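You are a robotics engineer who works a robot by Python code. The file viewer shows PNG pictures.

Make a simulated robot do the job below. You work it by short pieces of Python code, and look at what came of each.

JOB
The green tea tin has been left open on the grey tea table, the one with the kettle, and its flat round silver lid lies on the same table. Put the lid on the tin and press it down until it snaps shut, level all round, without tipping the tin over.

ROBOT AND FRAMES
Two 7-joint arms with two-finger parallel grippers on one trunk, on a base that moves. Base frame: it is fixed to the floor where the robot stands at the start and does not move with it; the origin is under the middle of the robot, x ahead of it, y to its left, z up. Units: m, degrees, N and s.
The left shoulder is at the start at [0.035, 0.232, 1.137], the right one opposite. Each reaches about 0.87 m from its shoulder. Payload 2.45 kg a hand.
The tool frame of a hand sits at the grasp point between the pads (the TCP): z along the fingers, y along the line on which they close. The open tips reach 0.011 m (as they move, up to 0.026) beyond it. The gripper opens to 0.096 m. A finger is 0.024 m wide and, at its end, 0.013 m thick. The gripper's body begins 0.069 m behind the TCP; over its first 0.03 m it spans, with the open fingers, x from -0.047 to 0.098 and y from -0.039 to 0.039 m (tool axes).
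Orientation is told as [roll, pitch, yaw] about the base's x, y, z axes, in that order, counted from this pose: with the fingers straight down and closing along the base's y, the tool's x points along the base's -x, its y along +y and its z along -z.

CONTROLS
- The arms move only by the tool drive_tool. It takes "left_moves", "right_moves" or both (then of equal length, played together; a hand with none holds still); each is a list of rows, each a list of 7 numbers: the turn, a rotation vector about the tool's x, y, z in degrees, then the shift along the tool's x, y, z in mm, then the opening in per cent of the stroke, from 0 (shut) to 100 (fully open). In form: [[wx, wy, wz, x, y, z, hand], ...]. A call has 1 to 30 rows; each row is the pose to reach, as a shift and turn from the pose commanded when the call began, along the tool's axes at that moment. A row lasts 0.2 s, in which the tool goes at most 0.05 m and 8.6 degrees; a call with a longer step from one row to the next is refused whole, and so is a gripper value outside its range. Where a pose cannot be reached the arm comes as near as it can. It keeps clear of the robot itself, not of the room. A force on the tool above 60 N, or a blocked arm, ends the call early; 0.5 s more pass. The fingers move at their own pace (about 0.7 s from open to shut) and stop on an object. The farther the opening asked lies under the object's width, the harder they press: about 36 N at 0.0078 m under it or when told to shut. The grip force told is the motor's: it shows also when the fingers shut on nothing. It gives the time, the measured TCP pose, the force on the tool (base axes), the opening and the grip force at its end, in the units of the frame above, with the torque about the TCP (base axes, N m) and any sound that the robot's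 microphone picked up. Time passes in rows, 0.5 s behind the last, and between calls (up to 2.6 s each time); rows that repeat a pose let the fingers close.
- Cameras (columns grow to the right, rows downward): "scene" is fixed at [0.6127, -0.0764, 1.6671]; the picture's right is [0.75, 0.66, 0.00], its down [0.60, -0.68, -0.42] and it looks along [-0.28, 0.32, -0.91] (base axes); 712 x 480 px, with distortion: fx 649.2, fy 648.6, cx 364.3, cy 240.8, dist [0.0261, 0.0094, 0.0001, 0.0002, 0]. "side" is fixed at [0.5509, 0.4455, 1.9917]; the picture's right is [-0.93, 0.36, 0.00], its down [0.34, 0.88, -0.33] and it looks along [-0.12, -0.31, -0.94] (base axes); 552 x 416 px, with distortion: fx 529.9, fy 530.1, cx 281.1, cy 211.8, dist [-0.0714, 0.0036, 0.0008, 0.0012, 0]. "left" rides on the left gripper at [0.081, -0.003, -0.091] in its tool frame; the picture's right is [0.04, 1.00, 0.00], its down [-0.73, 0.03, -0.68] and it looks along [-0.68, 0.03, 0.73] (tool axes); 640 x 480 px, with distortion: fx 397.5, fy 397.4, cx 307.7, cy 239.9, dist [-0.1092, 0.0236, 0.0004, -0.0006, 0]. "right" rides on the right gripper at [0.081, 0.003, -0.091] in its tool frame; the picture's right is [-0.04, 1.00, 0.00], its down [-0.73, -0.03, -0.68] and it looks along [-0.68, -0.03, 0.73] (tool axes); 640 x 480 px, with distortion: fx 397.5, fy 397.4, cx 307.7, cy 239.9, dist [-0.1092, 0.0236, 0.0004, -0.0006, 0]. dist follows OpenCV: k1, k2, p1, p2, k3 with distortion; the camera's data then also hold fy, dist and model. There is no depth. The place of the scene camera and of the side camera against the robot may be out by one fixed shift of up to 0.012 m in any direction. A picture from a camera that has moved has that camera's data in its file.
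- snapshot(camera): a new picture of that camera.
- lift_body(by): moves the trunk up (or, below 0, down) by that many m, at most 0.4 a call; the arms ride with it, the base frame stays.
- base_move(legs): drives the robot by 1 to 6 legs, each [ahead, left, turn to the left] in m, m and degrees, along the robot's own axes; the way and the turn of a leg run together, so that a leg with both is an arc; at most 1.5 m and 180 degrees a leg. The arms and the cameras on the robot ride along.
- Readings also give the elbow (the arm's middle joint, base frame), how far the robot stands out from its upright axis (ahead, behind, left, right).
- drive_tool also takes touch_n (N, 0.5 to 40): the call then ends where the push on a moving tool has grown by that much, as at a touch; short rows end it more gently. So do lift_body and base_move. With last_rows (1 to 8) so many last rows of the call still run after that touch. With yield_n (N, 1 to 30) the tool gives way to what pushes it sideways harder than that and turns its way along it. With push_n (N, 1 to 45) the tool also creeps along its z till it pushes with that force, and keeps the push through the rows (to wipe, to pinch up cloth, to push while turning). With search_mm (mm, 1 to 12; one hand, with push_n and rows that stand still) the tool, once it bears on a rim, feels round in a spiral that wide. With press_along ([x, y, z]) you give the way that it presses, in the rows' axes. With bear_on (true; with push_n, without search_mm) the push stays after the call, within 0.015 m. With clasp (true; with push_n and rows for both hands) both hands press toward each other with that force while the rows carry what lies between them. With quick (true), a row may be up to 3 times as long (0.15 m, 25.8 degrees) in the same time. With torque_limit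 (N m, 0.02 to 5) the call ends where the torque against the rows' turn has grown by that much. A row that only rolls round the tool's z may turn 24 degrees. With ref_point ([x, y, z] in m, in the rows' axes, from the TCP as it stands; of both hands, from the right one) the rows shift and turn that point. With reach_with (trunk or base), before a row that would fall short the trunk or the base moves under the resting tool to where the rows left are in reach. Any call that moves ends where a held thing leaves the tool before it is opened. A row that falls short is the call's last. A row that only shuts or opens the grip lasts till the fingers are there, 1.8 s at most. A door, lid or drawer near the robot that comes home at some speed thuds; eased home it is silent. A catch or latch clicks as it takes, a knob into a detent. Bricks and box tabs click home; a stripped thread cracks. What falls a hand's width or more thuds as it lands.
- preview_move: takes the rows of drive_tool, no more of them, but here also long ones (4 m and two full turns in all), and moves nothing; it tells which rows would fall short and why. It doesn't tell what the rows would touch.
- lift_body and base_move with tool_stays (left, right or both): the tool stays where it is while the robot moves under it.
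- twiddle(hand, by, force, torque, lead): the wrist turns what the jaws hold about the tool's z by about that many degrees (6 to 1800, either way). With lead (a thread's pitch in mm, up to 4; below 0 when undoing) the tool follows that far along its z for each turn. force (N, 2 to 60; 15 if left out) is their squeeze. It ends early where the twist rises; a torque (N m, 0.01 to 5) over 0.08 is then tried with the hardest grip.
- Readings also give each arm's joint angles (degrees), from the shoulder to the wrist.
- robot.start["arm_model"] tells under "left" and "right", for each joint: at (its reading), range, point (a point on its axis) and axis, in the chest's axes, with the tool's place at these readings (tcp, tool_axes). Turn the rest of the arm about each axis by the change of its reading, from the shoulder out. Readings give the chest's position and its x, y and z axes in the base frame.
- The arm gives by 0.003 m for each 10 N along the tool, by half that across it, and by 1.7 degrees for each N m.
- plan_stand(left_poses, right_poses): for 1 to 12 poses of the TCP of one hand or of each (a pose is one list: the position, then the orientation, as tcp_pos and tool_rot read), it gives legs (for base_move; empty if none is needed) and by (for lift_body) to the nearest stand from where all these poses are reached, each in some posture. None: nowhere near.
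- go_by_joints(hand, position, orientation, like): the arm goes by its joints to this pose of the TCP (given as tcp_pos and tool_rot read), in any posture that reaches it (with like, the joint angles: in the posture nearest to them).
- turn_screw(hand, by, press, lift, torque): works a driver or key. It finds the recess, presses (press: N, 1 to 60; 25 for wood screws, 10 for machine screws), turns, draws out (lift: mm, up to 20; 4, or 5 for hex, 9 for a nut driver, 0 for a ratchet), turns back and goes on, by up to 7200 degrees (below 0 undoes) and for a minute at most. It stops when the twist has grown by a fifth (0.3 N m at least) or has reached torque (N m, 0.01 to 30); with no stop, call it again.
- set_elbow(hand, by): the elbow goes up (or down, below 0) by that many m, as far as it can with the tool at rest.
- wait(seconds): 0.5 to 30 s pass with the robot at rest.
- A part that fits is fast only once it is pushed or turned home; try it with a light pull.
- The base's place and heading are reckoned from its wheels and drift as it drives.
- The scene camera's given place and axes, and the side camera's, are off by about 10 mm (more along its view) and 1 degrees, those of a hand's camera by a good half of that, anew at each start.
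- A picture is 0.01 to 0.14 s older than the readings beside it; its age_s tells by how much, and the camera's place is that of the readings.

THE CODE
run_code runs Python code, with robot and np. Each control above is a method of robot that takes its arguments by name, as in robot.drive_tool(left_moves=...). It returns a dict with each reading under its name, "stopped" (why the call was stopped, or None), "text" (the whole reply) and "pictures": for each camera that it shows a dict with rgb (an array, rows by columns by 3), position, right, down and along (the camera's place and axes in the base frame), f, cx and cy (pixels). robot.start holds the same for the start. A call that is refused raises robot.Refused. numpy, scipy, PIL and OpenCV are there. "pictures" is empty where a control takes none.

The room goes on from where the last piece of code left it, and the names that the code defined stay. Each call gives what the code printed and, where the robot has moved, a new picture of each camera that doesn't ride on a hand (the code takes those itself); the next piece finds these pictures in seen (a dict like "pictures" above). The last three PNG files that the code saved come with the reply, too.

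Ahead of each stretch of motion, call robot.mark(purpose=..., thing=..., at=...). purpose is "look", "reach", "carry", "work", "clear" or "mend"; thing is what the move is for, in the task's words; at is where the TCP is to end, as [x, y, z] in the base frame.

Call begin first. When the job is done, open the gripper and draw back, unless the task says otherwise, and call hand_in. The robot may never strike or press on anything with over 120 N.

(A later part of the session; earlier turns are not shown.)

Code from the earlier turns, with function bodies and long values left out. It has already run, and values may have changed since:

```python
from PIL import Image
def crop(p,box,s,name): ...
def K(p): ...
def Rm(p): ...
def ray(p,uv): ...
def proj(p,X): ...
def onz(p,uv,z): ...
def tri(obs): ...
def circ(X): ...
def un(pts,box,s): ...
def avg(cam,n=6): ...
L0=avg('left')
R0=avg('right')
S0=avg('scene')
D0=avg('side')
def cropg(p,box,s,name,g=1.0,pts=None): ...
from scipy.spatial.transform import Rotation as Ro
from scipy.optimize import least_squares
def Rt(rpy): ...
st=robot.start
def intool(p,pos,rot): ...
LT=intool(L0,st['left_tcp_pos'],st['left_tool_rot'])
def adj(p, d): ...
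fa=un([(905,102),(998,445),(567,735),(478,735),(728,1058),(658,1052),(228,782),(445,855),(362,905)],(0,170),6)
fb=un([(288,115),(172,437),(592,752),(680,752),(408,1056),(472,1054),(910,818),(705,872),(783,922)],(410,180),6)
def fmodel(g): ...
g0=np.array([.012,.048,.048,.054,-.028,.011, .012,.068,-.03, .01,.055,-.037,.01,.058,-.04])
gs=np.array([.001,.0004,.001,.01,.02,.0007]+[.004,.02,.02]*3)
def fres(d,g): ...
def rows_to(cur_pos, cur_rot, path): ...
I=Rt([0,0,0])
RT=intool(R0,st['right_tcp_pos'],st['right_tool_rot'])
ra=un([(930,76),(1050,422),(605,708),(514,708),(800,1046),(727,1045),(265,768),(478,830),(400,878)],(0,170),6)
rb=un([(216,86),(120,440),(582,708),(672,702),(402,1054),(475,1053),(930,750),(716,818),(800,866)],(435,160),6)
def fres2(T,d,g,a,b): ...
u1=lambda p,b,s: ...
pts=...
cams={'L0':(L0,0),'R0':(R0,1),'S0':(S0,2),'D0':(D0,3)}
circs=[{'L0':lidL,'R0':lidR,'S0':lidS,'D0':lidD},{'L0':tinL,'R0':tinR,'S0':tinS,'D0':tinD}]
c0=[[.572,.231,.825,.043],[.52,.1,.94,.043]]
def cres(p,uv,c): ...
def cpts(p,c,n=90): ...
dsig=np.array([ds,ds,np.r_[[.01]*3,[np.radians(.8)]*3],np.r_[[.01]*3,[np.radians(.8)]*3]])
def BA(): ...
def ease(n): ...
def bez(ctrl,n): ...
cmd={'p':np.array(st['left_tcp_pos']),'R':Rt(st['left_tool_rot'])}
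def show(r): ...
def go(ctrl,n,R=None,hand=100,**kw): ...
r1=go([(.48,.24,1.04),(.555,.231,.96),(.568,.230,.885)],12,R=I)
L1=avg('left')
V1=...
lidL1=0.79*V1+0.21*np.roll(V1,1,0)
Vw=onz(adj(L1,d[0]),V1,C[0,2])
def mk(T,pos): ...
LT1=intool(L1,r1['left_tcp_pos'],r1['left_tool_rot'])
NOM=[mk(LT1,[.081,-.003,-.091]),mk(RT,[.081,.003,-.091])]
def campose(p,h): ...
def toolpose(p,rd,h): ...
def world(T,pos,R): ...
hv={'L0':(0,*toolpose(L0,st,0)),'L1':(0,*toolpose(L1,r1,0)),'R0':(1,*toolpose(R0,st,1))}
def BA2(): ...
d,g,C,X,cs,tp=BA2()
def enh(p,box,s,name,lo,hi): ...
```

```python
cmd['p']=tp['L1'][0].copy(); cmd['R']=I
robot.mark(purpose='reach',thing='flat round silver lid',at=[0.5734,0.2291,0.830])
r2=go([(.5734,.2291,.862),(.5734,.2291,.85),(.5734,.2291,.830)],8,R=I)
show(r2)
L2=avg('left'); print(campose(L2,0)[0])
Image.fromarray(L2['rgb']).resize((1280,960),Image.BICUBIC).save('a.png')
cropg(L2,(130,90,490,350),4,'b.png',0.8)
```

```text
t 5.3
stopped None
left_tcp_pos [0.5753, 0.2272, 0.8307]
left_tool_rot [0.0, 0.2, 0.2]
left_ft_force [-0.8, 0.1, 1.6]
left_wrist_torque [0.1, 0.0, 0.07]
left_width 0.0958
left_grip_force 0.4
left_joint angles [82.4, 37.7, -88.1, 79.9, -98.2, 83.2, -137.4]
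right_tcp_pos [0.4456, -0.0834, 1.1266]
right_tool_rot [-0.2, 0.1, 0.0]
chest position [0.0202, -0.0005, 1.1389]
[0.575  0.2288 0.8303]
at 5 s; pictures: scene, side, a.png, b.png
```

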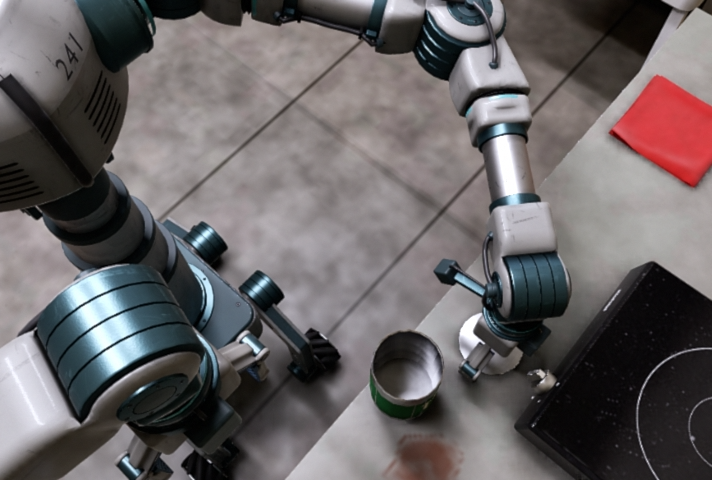

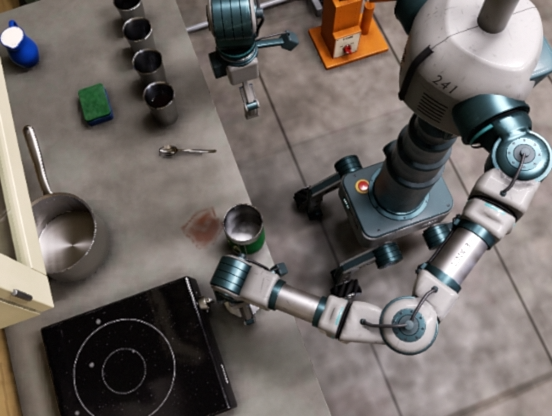

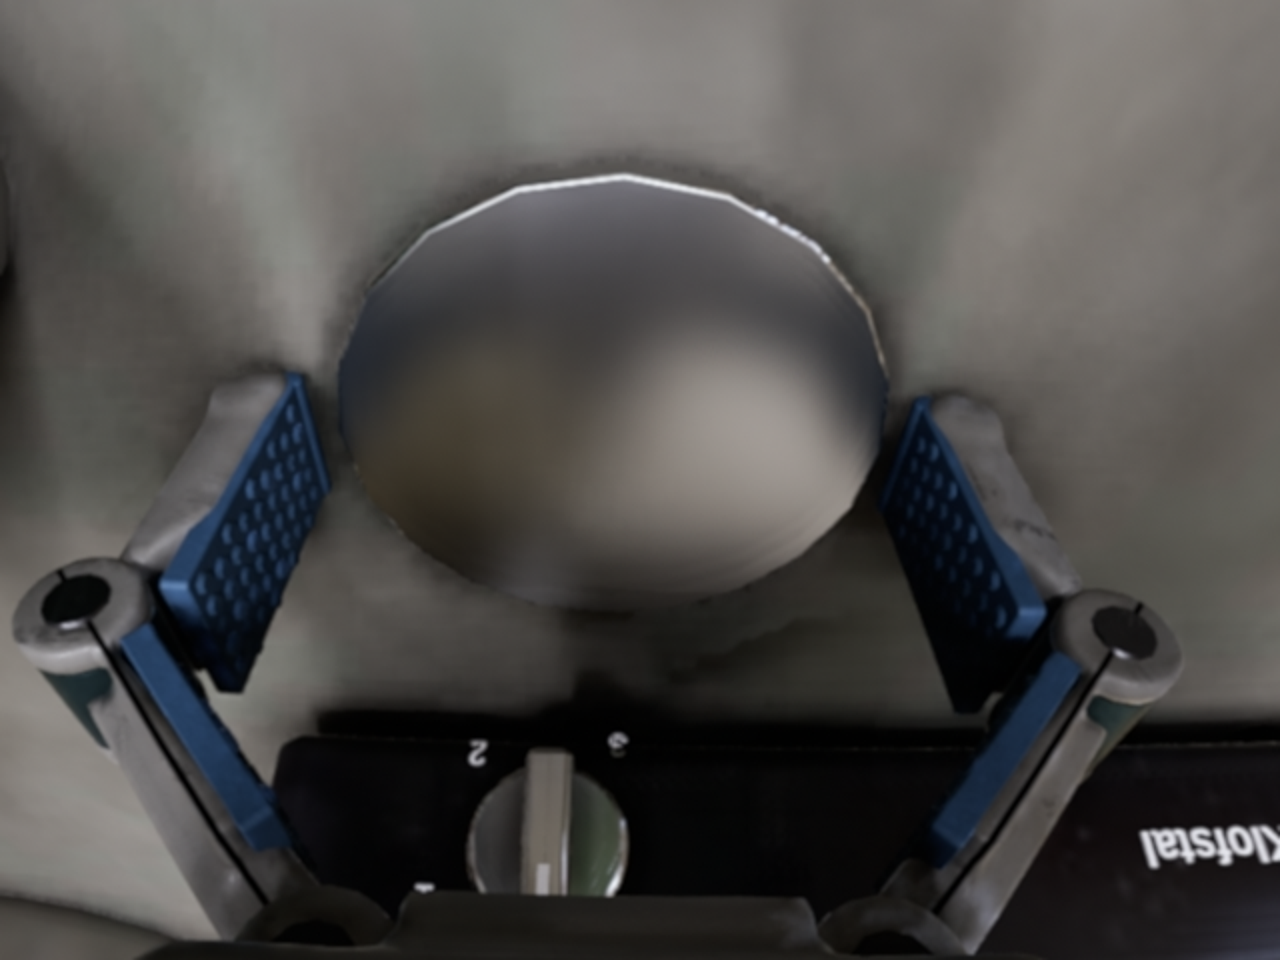

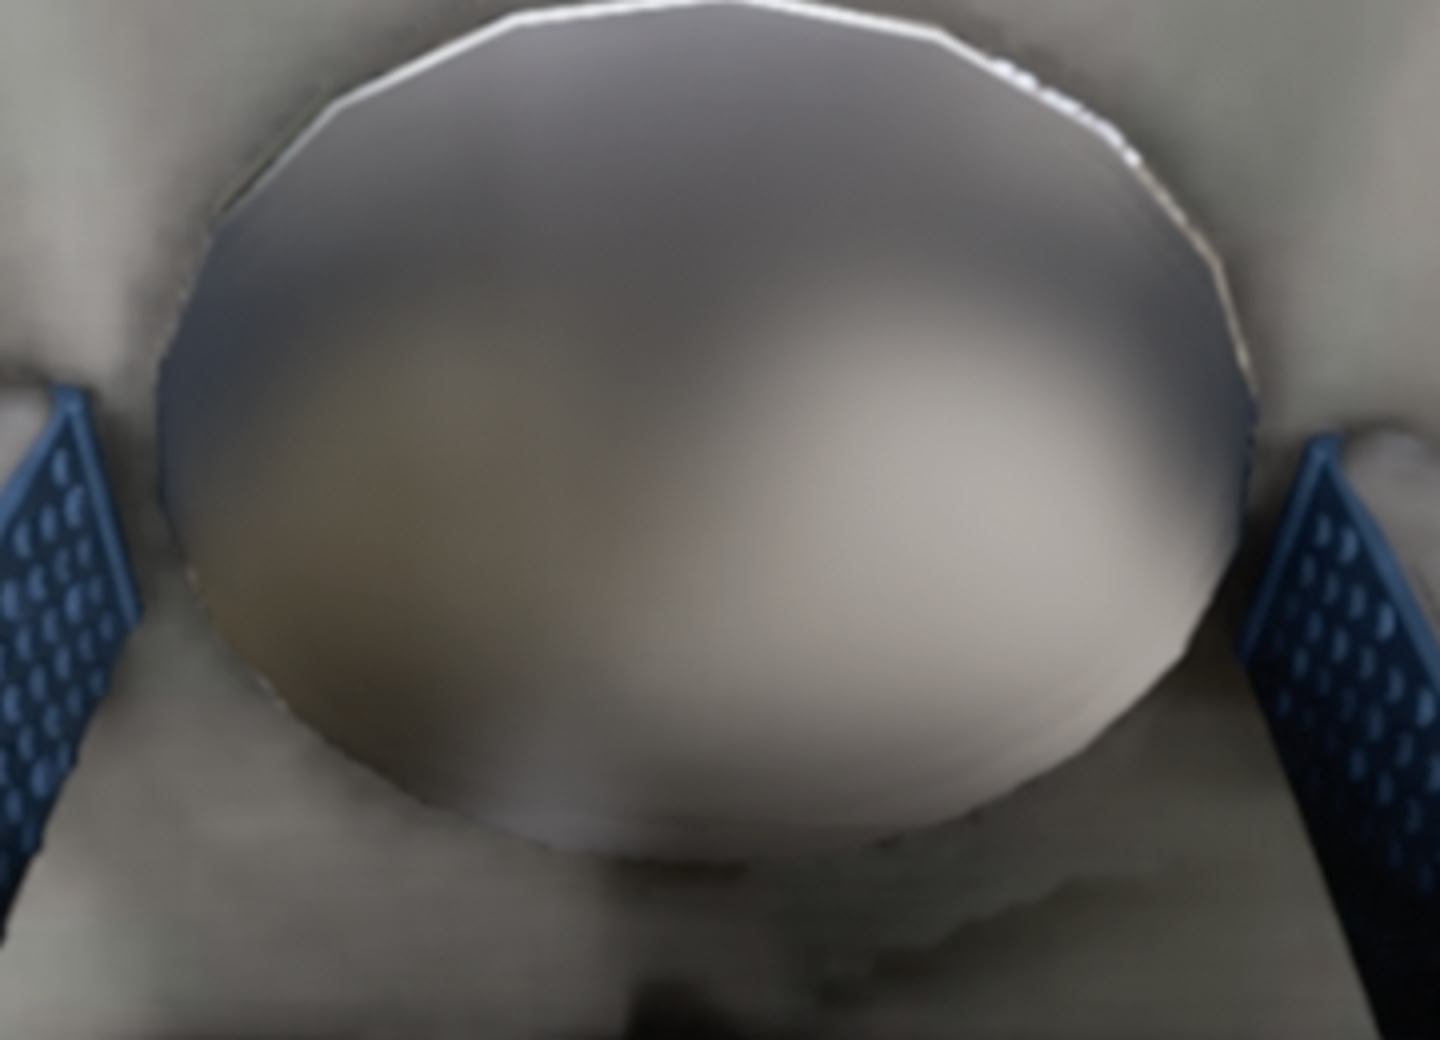

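```python
V2=un([(732,-13),(940,28),(1112,122),(1217,258),(1258,400),(1243,538),(1185,657),(1085,752),(960,817),(820,853),(675,861),(535,843),(400,792),(290,718),(207,620),(160,495),(158,365),(212,228),(332,103),(513,13)],(130,90),4)
cams['L2']=(L2,0);hv['L2']=(0,*toolpose(L2,r2,0))
circs[0]['L2']=0.79*V2+0.21*np.roll(V2,1,0)
pts[2]['L2']=u1((477,753),(0,0),2);pts[9]['L2']=u1((618,744),(0,0),2)
d,g,C,X,cs,tp=BA2()
print(tp['L2'][0],'lid - tcp',C[0,:3]-tp['L2'][0])
LC=adj(NOM[0],d[0])
def fitpoly(p,V,x0,r=None):
    def mod(v):
        a=v[5]+np.arange(20)*np.pi/10*x0[7]; rr=v[6] if r is None else r
        return v[:3]+Ro.from_rotvec([v[3],v[4],0]).apply(np.c_[rr*np.cos(a),rr*np.sin(a),0*a])
    s=least_squares(lambda v:(proj(p,mod(v))-V).ravel(),x0[:7],x_scale=1e-3); return s.x,s.fun.std()
for V in (V1,V2): print(fitpoly(LC,V,np.array([0,0,.02,0,0,0,.044,1]),r=.0441))
```

```text
rms 0.6211431859873389 2.2350223620879537
[[ 0.0011 -0.0036  0.0001  0.0702  0.084  -0.184 ]
 [-0.0025  0.0012  0.0038  0.3379  0.3783 -0.2294]
 [ 0.0004 -0.0045 -0.0075  0.5836  0.033   0.1316]
 [-0.0076 -0.0039  0.004  -1.1687 -0.4222 -0.7565]]
[ 0.0116  0.0479  0.0492  0.0528 -0.0308  0.0109  0.0129  0.0606 -0.0349
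  0.0123  0.0511 -0.0373  0.0125  0.0532 -0.0397]
[[0.5735 0.229  0.8204 0.0437]
 [0.5223 0.1033 0.9362 0.042 ]
 [0.5223 0.1033 0.8178 0.042 ]] [[0.0009 0.0005 0.0013 0.0002]
 [0.0008 0.0005 0.0011 0.0001]
 [0.0008 0.0005 0.0013 0.0002]]
[[ 0.0001 -0.0001  0.0001 -0.0001  0.0003  0.0001]
 [ 0.0001 -0.0005  0.0001 -0.0003  0.      0.0001]
 [-0.      0.0003  0.0002  0.0002  0.0001 -0.0001]
 [-0.0001  0.0003 -0.0004  0.0004 -0.0001  0.    ]]
[[ 0.6684  0.2199  0.8785]
 [ 0.6644  0.1939  0.8601]
 [ 0.6574  0.2019  0.8304]
 [ 0.8747  0.1868  0.8815]
 [ 0.9099  0.2678  0.8814]
 [ 0.9617  0.3488  0.8821]
 [ 0.5222 -0.1299  0.8136]
 [ 0.6529 -0.1732  0.8276]
 [ 0.661   0.6324  0.8129]
 [ 0.6564  0.2337  0.8277]
 [ 0.5979  0.0895  0.8171]
 [ 0.632   0.0896  0.8166]
 [ 0.6357  0.0814  0.8171]
 [ 0.6403  0.0679  0.8168]
 [ 0.6453  0.0538  0.8168]]
[0.575  0.2283 0.8301] lid - tcp [-0.0015  0.0007 -0.0096]
(array([-0.0076,  0.0007,  0.0672,  0.0064, -0.0116,  0.0018,  0.044 ]), np.float64(1.1289771402043887))
(array([0.0017, 0.0003, 0.0098, 0.0008, 0.0053, 0.003 , 0.044 ]), np.float64(1.5230805002771437))
at 5 s; pictures: none, as the robot has not moved
```

```python
cmd['p']=tp['L2'][0].copy()
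robot.mark(purpose='reach',thing='flat round silver lid',at=[0.5734,0.2288,0.830])
r3=go([cmd['p']+[-.0016,.0005,0]],4,hand=[97,93,89,86])
print(r3['text'])
L3=avg('left'); print(campose(L3,0)[0])
Image.fromarray(L3['rgb']).resize((1280,960),Image.BICUBIC).save('a.png')
cropg(L3,(130,80,490,340),4,'b.png',0.7)
```

```text
t: 7.1
left_tcp_pos: [0.5742, 0.2293, 0.8339]
left_tool_rot: [0.0, -0.4, 0.0]
left_ft_force: [4.7, 0.2, 10.0]
left_wrist_torque: [0.03, 0.09, 0.01]
left_width: 0.0882
left_grip_force: 19.4
left_joint angles: [82.6, 38.1, -88.0, 80.7, -98.4, 83.2, -137.1]
left_elbow: [0.3165, 0.419, 1.0852]
right_tcp_pos: [0.4436, -0.0845, 1.1273]
right_tool_rot: [-0.2, 0.1, 0.0]
right_ft_force: [-0.1, -1.2, 0.2]
right_wrist_torque: [0.0, 0.0, -0.01]
right_width: 0.096
right_grip_force: 0.1
right_joint angles: [108.9, 27.7, -75.6, 99.2, -72.9, 108.4, -104.0]
right_elbow: [0.3409, -0.3671, 1.2295]
left joints allow a turn about the tool's z of: [30.0, -310.0]
trunk travel left (down, up): [-0.305, 0.262]
robot x, y, heading: [-0.004, -0.0011, -0.0]
stands out: [0.626, 0.275, 0.49, 0.436]
chest position: [0.0193, -0.0005, 1.1392]
chest axes: [[0.9973, 0.0, -0.0733], [0.0, 1.0, -0.0001], [0.0733, 0.0001, 0.9973]]
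[0.574  0.2295 0.8338]
at 7 s; pictures: scene, side, a.png, b.png
```

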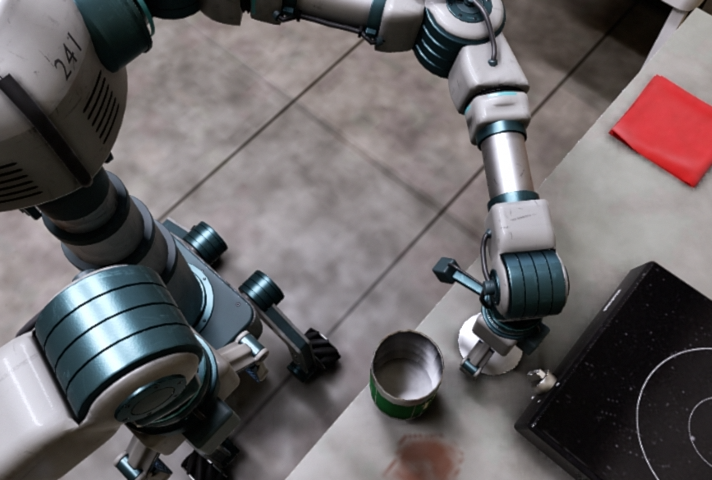

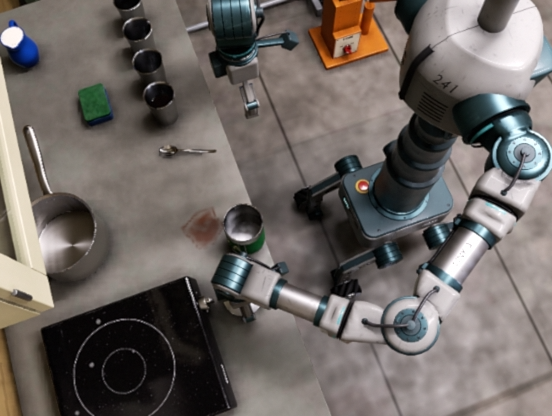

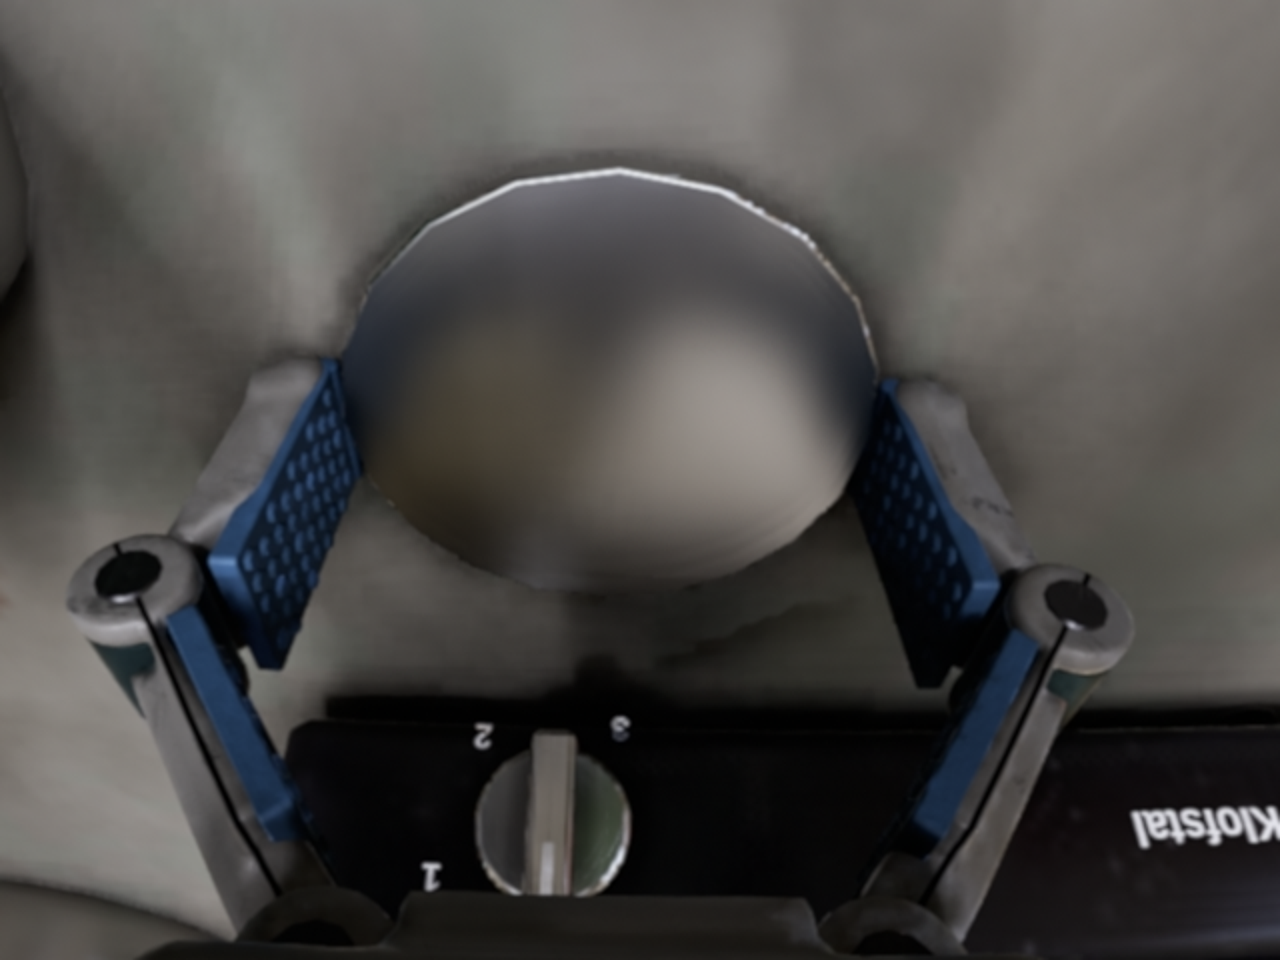

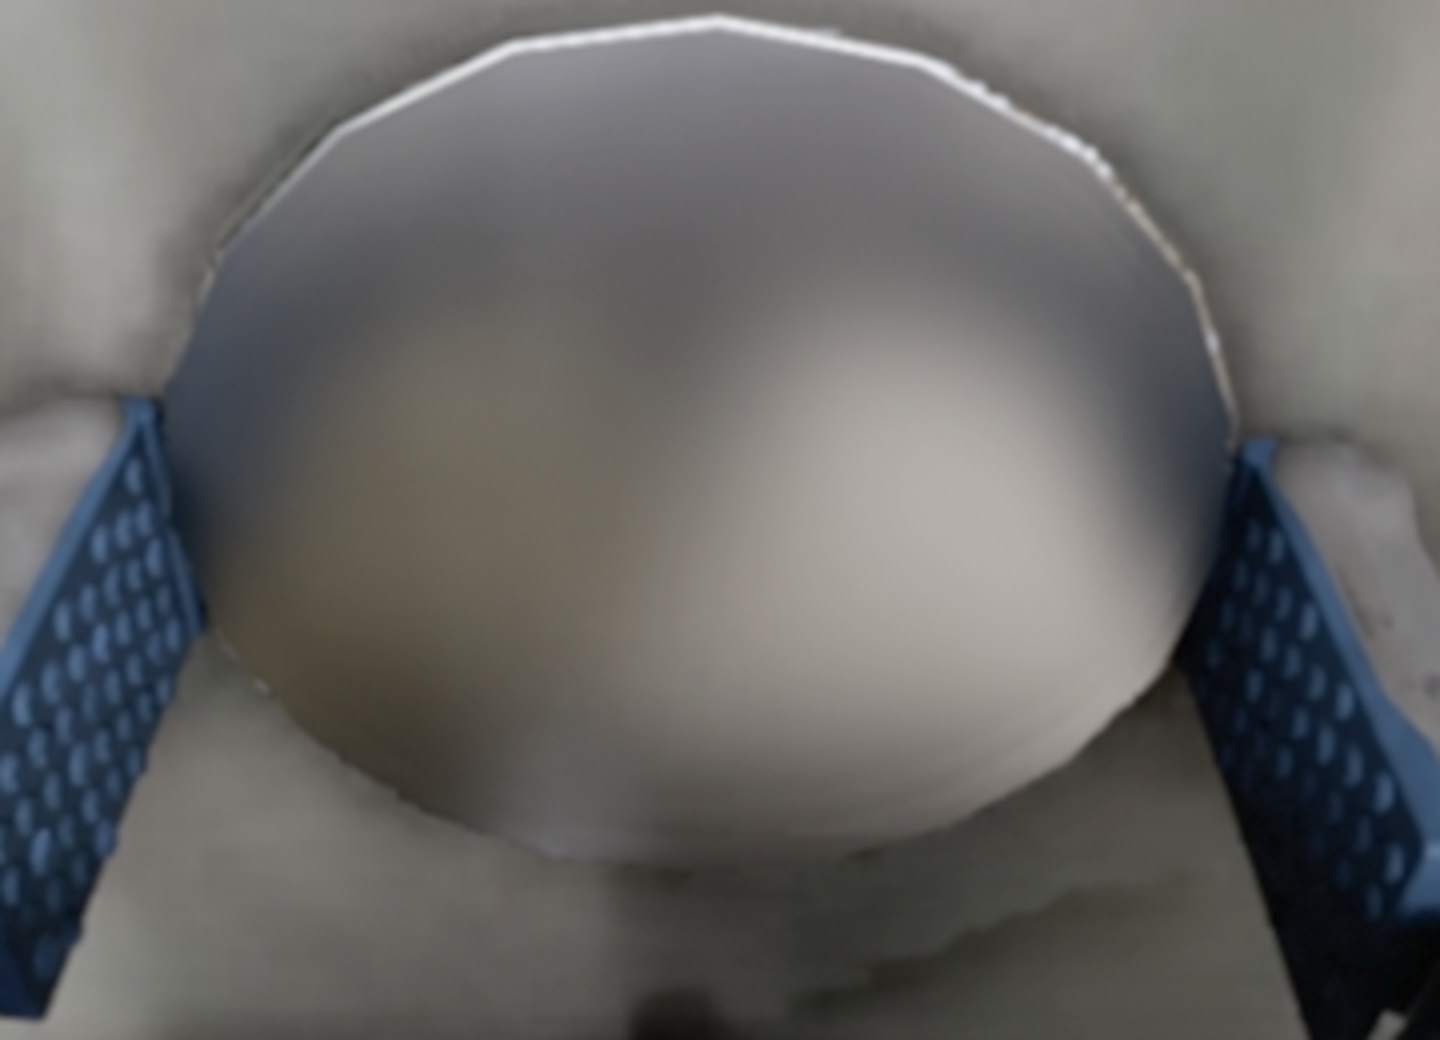

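```python
robot.mark(purpose='carry',thing='flat round silver lid',at=[0.5223,0.1033,0.952])
r4=go([cmd['p']+[0,0,.022]],4,hand=86)
show(r4)
L4=avg('left'); print(campose(L4,0)[0])
cropg(L4,(130,80,490,340),4,'b.png',0.7)
```

```text
t 8.3
stopped None
left_tcp_pos [0.5717, 0.2275, 0.8529]
left_tool_rot [0.0, -0.2, 0.0]
left_ft_force [-0.4, 0.2, 0.7]
left_wrist_torque [0.02, 0.0, -0.01]
left_width 0.0882
left_grip_force 18.8
left_joint angles [84.1, 38.7, -87.3, 82.1, -97.4, 85.2, -136.5]
right_tcp_pos [0.4449, -0.0816, 1.1273]
right_tool_rot [-0.2, 0.1, 0.0]
chest position [0.0195, 0.0021, 1.1404]
[0.5726 0.2291 0.8522]
at 8 s; pictures: scene, side, b.png
```

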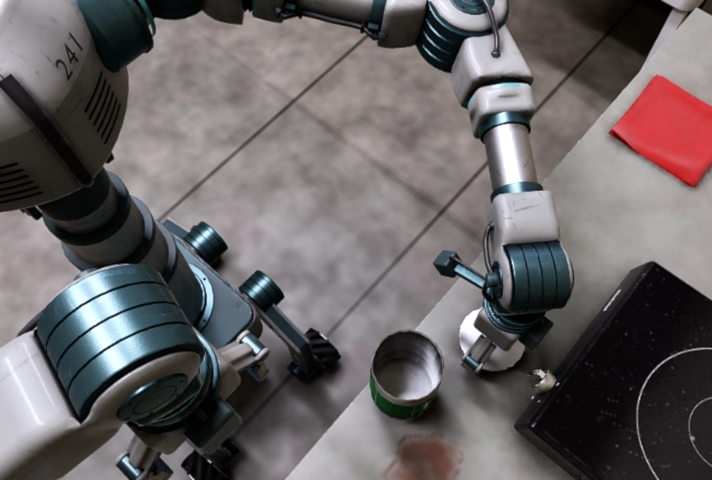

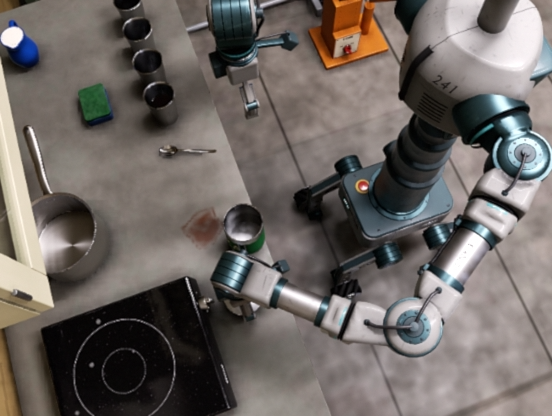

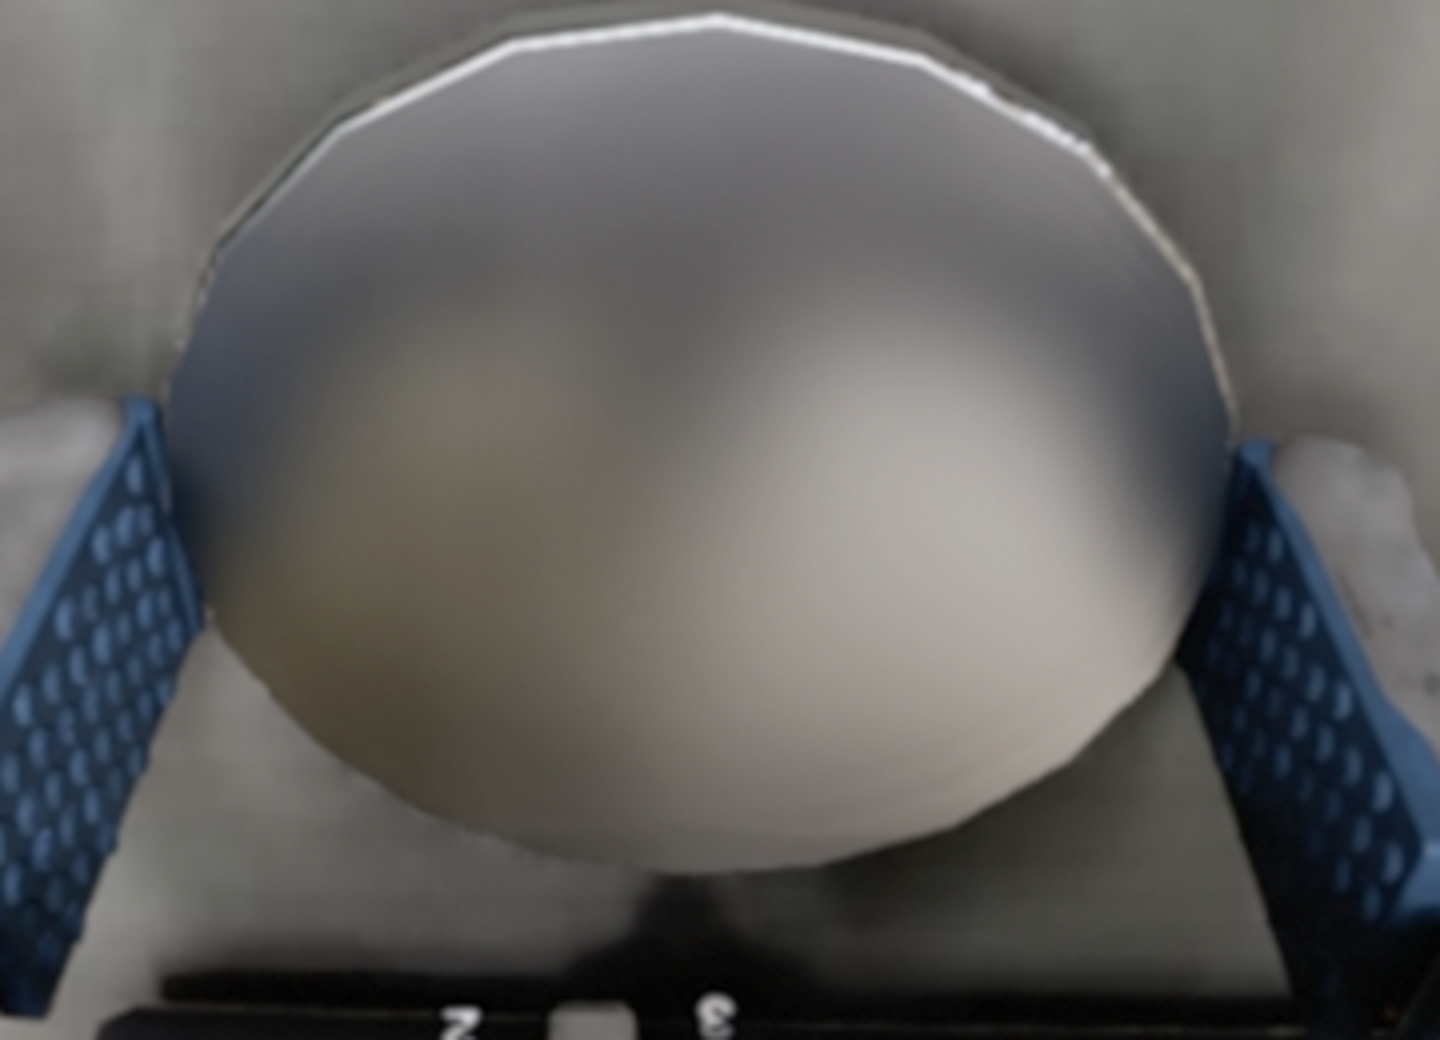

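```python
ctrl=[(.5734,.2288,.99),(.56,.20,1.015),(.5223,.1033,1.02),(.5223,.1033,.982)]
ps=bez([cmd['p']]+ctrl,40)
print([(round(np.hypot(p[0]-.5223,p[1]-.1033)-.042-.062,3),round(p[2]-.017-.936,3)) for p in ps[::3]])
robot.mark(purpose='carry',thing='flat round silver lid',at=[0.5223,0.1033,0.952])
r5=go(ctrl,13,hand=86)
show(r5)
L5=avg('left');R5=avg('right'); print(campose(L5,0)[0])
Image.fromarray(L5['rgb']).resize((1280,960),Image.BICUBIC).save('a.png')
cropg(L5,(130,20,490,340),4,'b.png',0.7)
cropg(R5,(440,30,640,230),5,'c.png',0.8)
```

```text
[(np.float64(0.032), np.float64(-0.1)), (np.float64(0.031), np.float64(-0.094)), (np.float64(0.031), np.float64(-0.08)), (np.float64(0.03), np.float64(-0.061)), (np.float64(0.028), np.float64(-0.037)), (np.float64(0.022), np.float64(-0.011)), (np.float64(0.01), np.float64(0.015)), (np.float64(-0.009), np.float64(0.037)), (np.float64(-0.034), np.float64(0.049)), (np.float64(-0.06), np.float64(0.053)), (np.float64(-0.082), np.float64(0.05)), (np.float64(-0.097), np.float64(0.043)), (np.float64(-0.104), np.float64(0.033)), (np.float64(-0.104), np.float64(0.029))]
t 10.2
stopped stopped in row 8 (left hand): the held thing left the tool; the commanded pose is now the measured one
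left_tcp_pos [0.5502, 0.175, 1.0003]
left_tool_rot [0.1, -0.3, 0.0]
left_ft_force [0.7, 0.1, 0.6]
left_wrist_torque [-0.03, 0.0, 0.02]
left_width 0.0813
left_grip_force 0.0
left_joint angles [96.2, 35.2, -81.5, 87.8, -89.0, 99.7, -127.2]
right_tcp_pos [0.4455, -0.0845, 1.1256]
right_tool_rot [-0.2, 0.1, 0.0]
chest position [0.0199, 0.0001, 1.1404]
[0.5512 0.1749 0.9985]
at 10 s; pictures: scene, side, a.png, b.png, c.png
```

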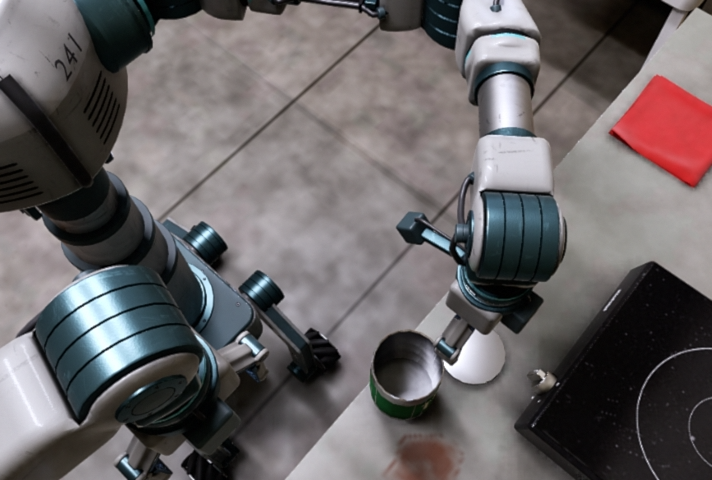

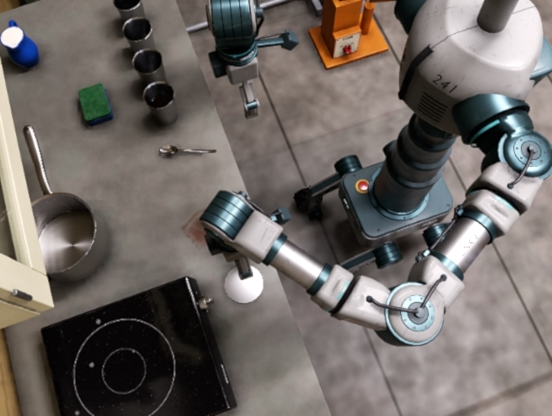

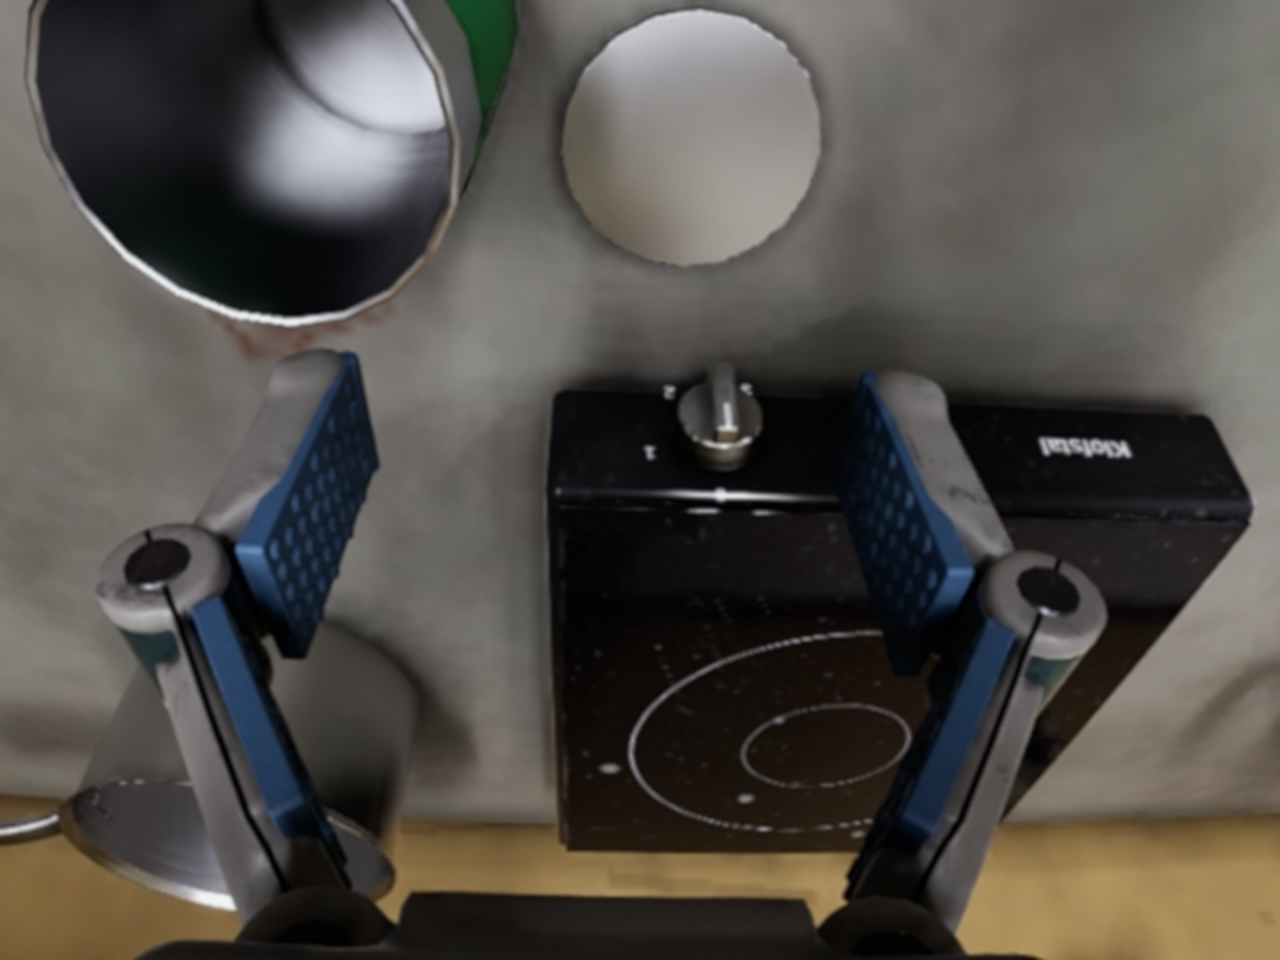

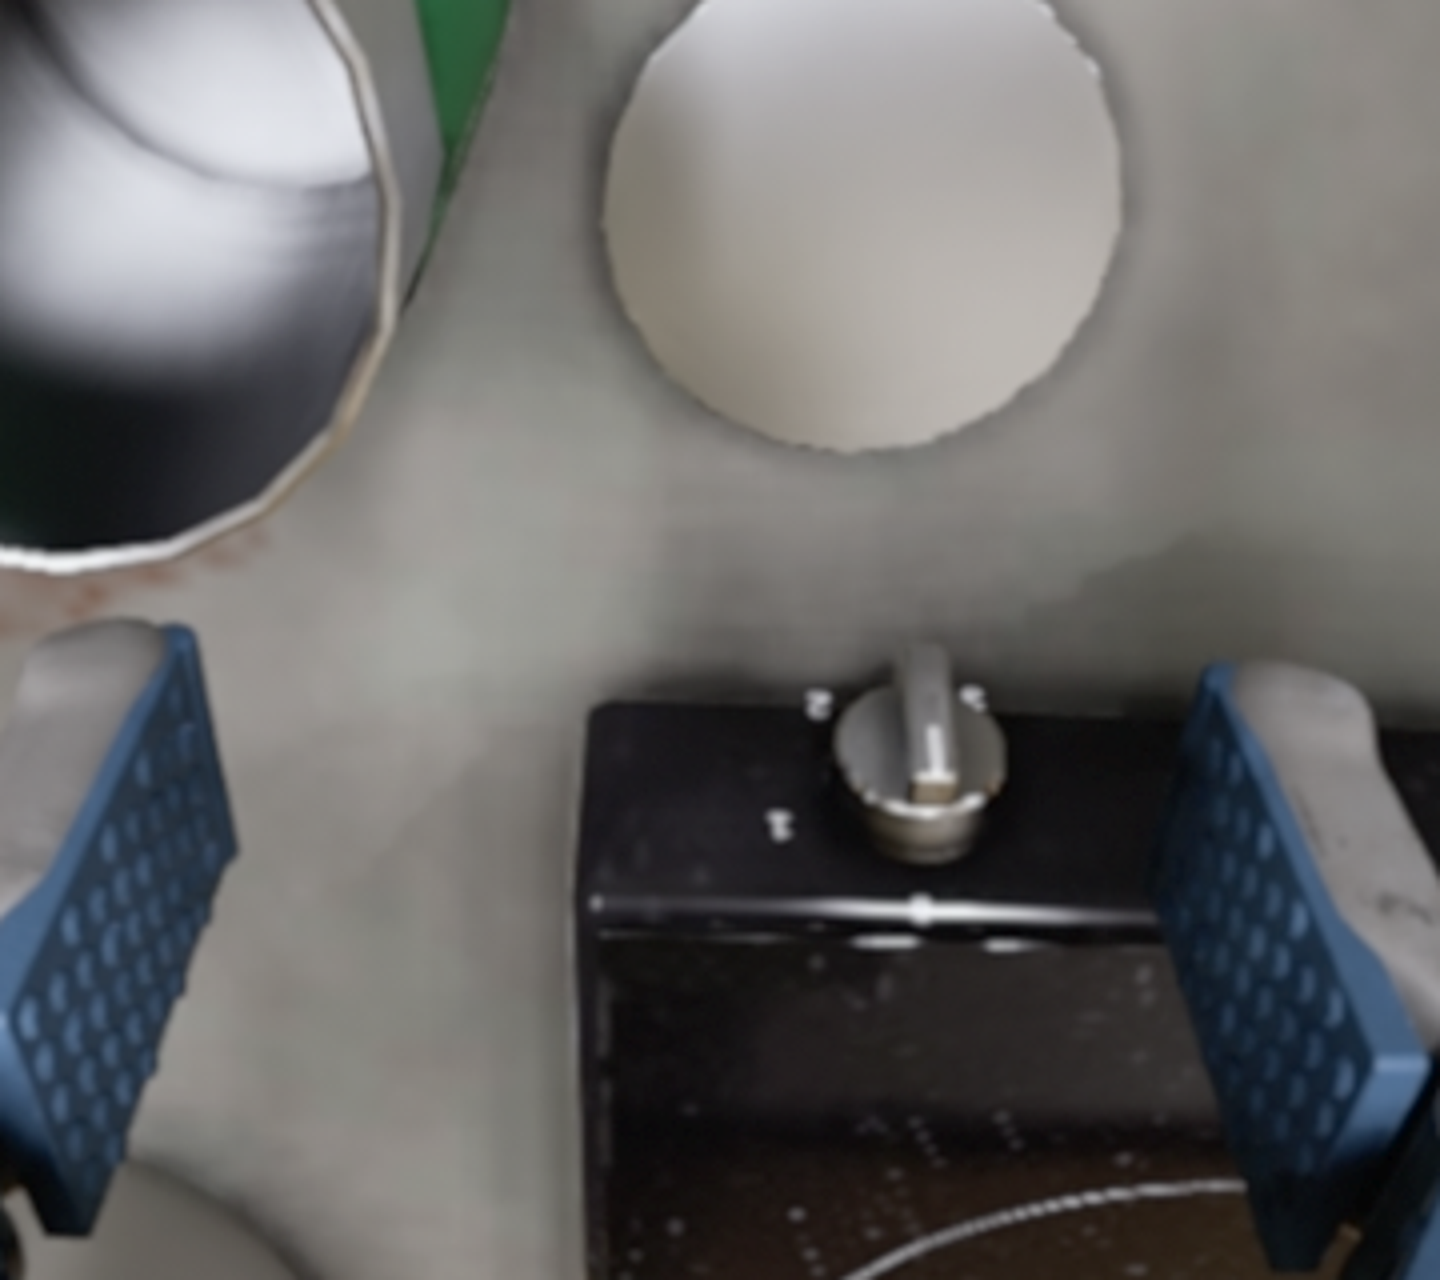

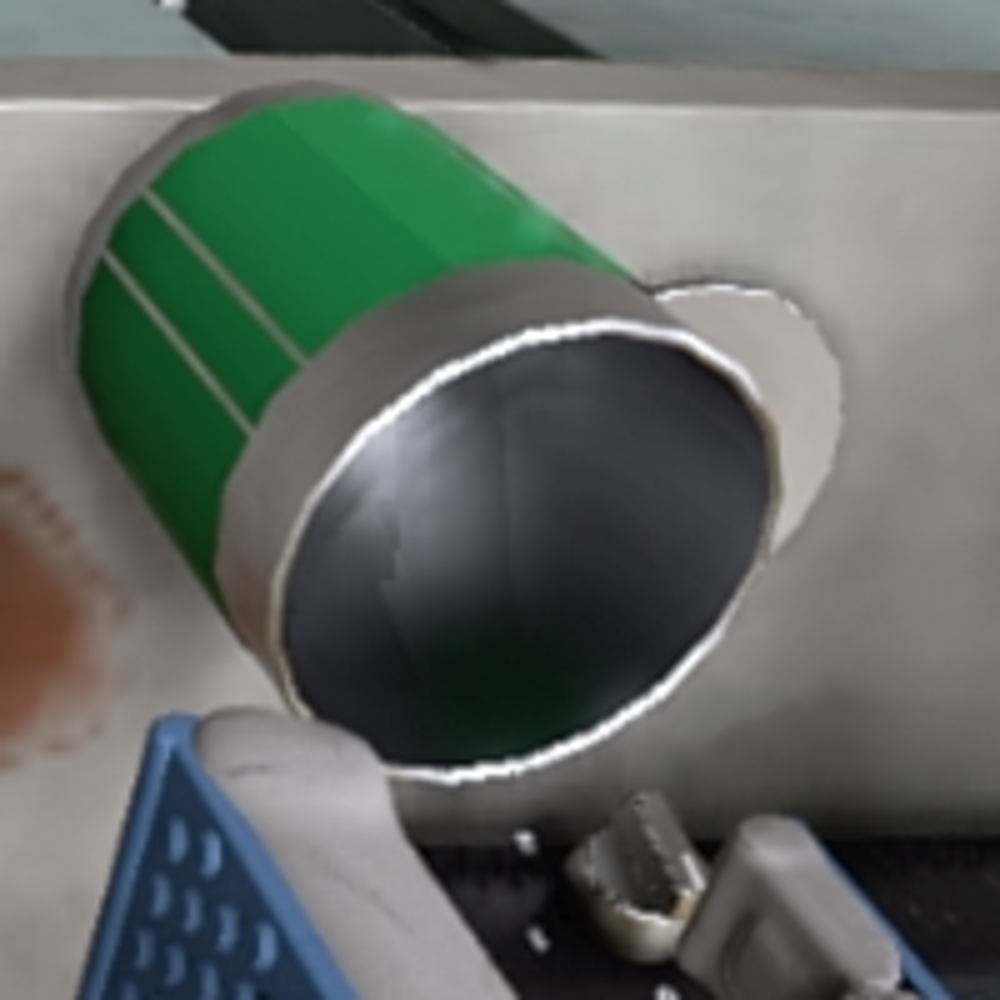

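```python
print(r5['text'])
def side(ps,box,s,name,g=.6):
    ims=[]
    for p in ps:
        a=(255*(p['rgb']/255.)**g).astype(np.uint8); im=Image.fromarray(a).crop(box); ims.append(np.array(im.resize((im.width*s,im.height*s),Image.BICUBIC)))
    Image.fromarray(np.hstack(ims)).save(name)
side([L3,L4],(115,140,205,260),9,'a.png',.55)
side([L3,L4],(405,150,495,270),9,'b.png',.55)
cropg(R5,(500,170,640,330),7,'c.png',.8)
def onx(p,uv,x):
    dd=ray(p,uv); t=(x-p['position'][0])/dd[:,0]; return p['position']+dd*t[:,None]
for nm,u in (('open',[(76,601),(1123,633)]),('88',[(127,573),(1075,603)]),('81',[(156,561),(1048,590)])):
    print(nm,onx(LC,un(u,(0,0),2),.0129))
V4=un([(716,13),(922,54),(1090,146),(1195,275),(1237,418),(1220,555),(1170,668),(1078,760),(955,828),(820,864),(678,873),(540,857),(410,805),(297,727),(213,625),(168,505),(168,385),(220,255),(335,125),(510,42)],(130,80),4)
print(fitpoly(LC,V4,np.array([0,0,.02,0,0,0,.044,1]),r=.0441))
print(onx(LC,un([(155,400),(1243,445)],(130,80),4),.0116),onx(LC,un([(205,620),(1175,660)],(130,80),4),-.0116))
```

```text
t: 10.2
left_tcp_pos: [0.5502, 0.175, 1.0003]
left_tool_rot: [0.1, -0.3, 0.0]
left_ft_force: [0.7, 0.1, 0.6]
left_wrist_torque: [-0.03, 0.0, 0.02]
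left_width: 0.0813
left_grip_force: 0.0
left_joint angles: [96.2, 35.2, -81.5, 87.8, -89.0, 99.7, -127.2]
left_elbow: [0.3339, 0.4069, 1.1577]
right_tcp_pos: [0.4455, -0.0845, 1.1256]
right_tool_rot: [-0.2, 0.1, 0.0]
right_ft_force: [-0.9, 0.5, 0.3]
right_wrist_torque: [0.03, 0.0, -0.04]
right_width: 0.096
right_grip_force: 0.1
right_joint angles: [108.9, 27.7, -75.6, 99.3, -72.9, 108.4, -103.9]
right_elbow: [0.3391, -0.3641, 1.2308]
left joints allow a turn about the tool's z of: [40.0, -300.0]
trunk travel left (down, up): [-0.308, 0.259]
robot x, y, heading: [-0.004, -0.0011, -0.0]
stands out: [0.603, 0.275, 0.479, 0.436]
chest position: [0.0199, 0.0001, 1.1404]
chest axes: [[0.9973, 0.0002, -0.0741], [-0.0002, 1.0, 0.0001], [0.0741, -0.0001, 0.9973]]
heard: thud
stopped in row 8 (left hand): the held thing left the tool; the commanded pose is now the measured one
open [[ 0.0129 -0.0605 -0.035 ]
 [ 0.0129  0.0604 -0.0352]]
88 [[ 0.0129 -0.0564 -0.0306]
 [ 0.0129  0.0561 -0.0308]]
81 [[ 0.0129 -0.0537 -0.0286]
 [ 0.0129  0.0534 -0.0288]]
(array([ 0.001 , -0.0002,  0.014 , -0.0096,  0.0103, -0.0054,  0.044 ]), np.float64(1.6019776889056627))
[[ 0.0116 -0.0436  0.0156]
 [ 0.0116  0.0434  0.0151]] [[-0.0116 -0.0434  0.0153]
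 [-0.0116  0.0432  0.0144]]
at 10 s; pictures: a.png, b.png, c.png
```

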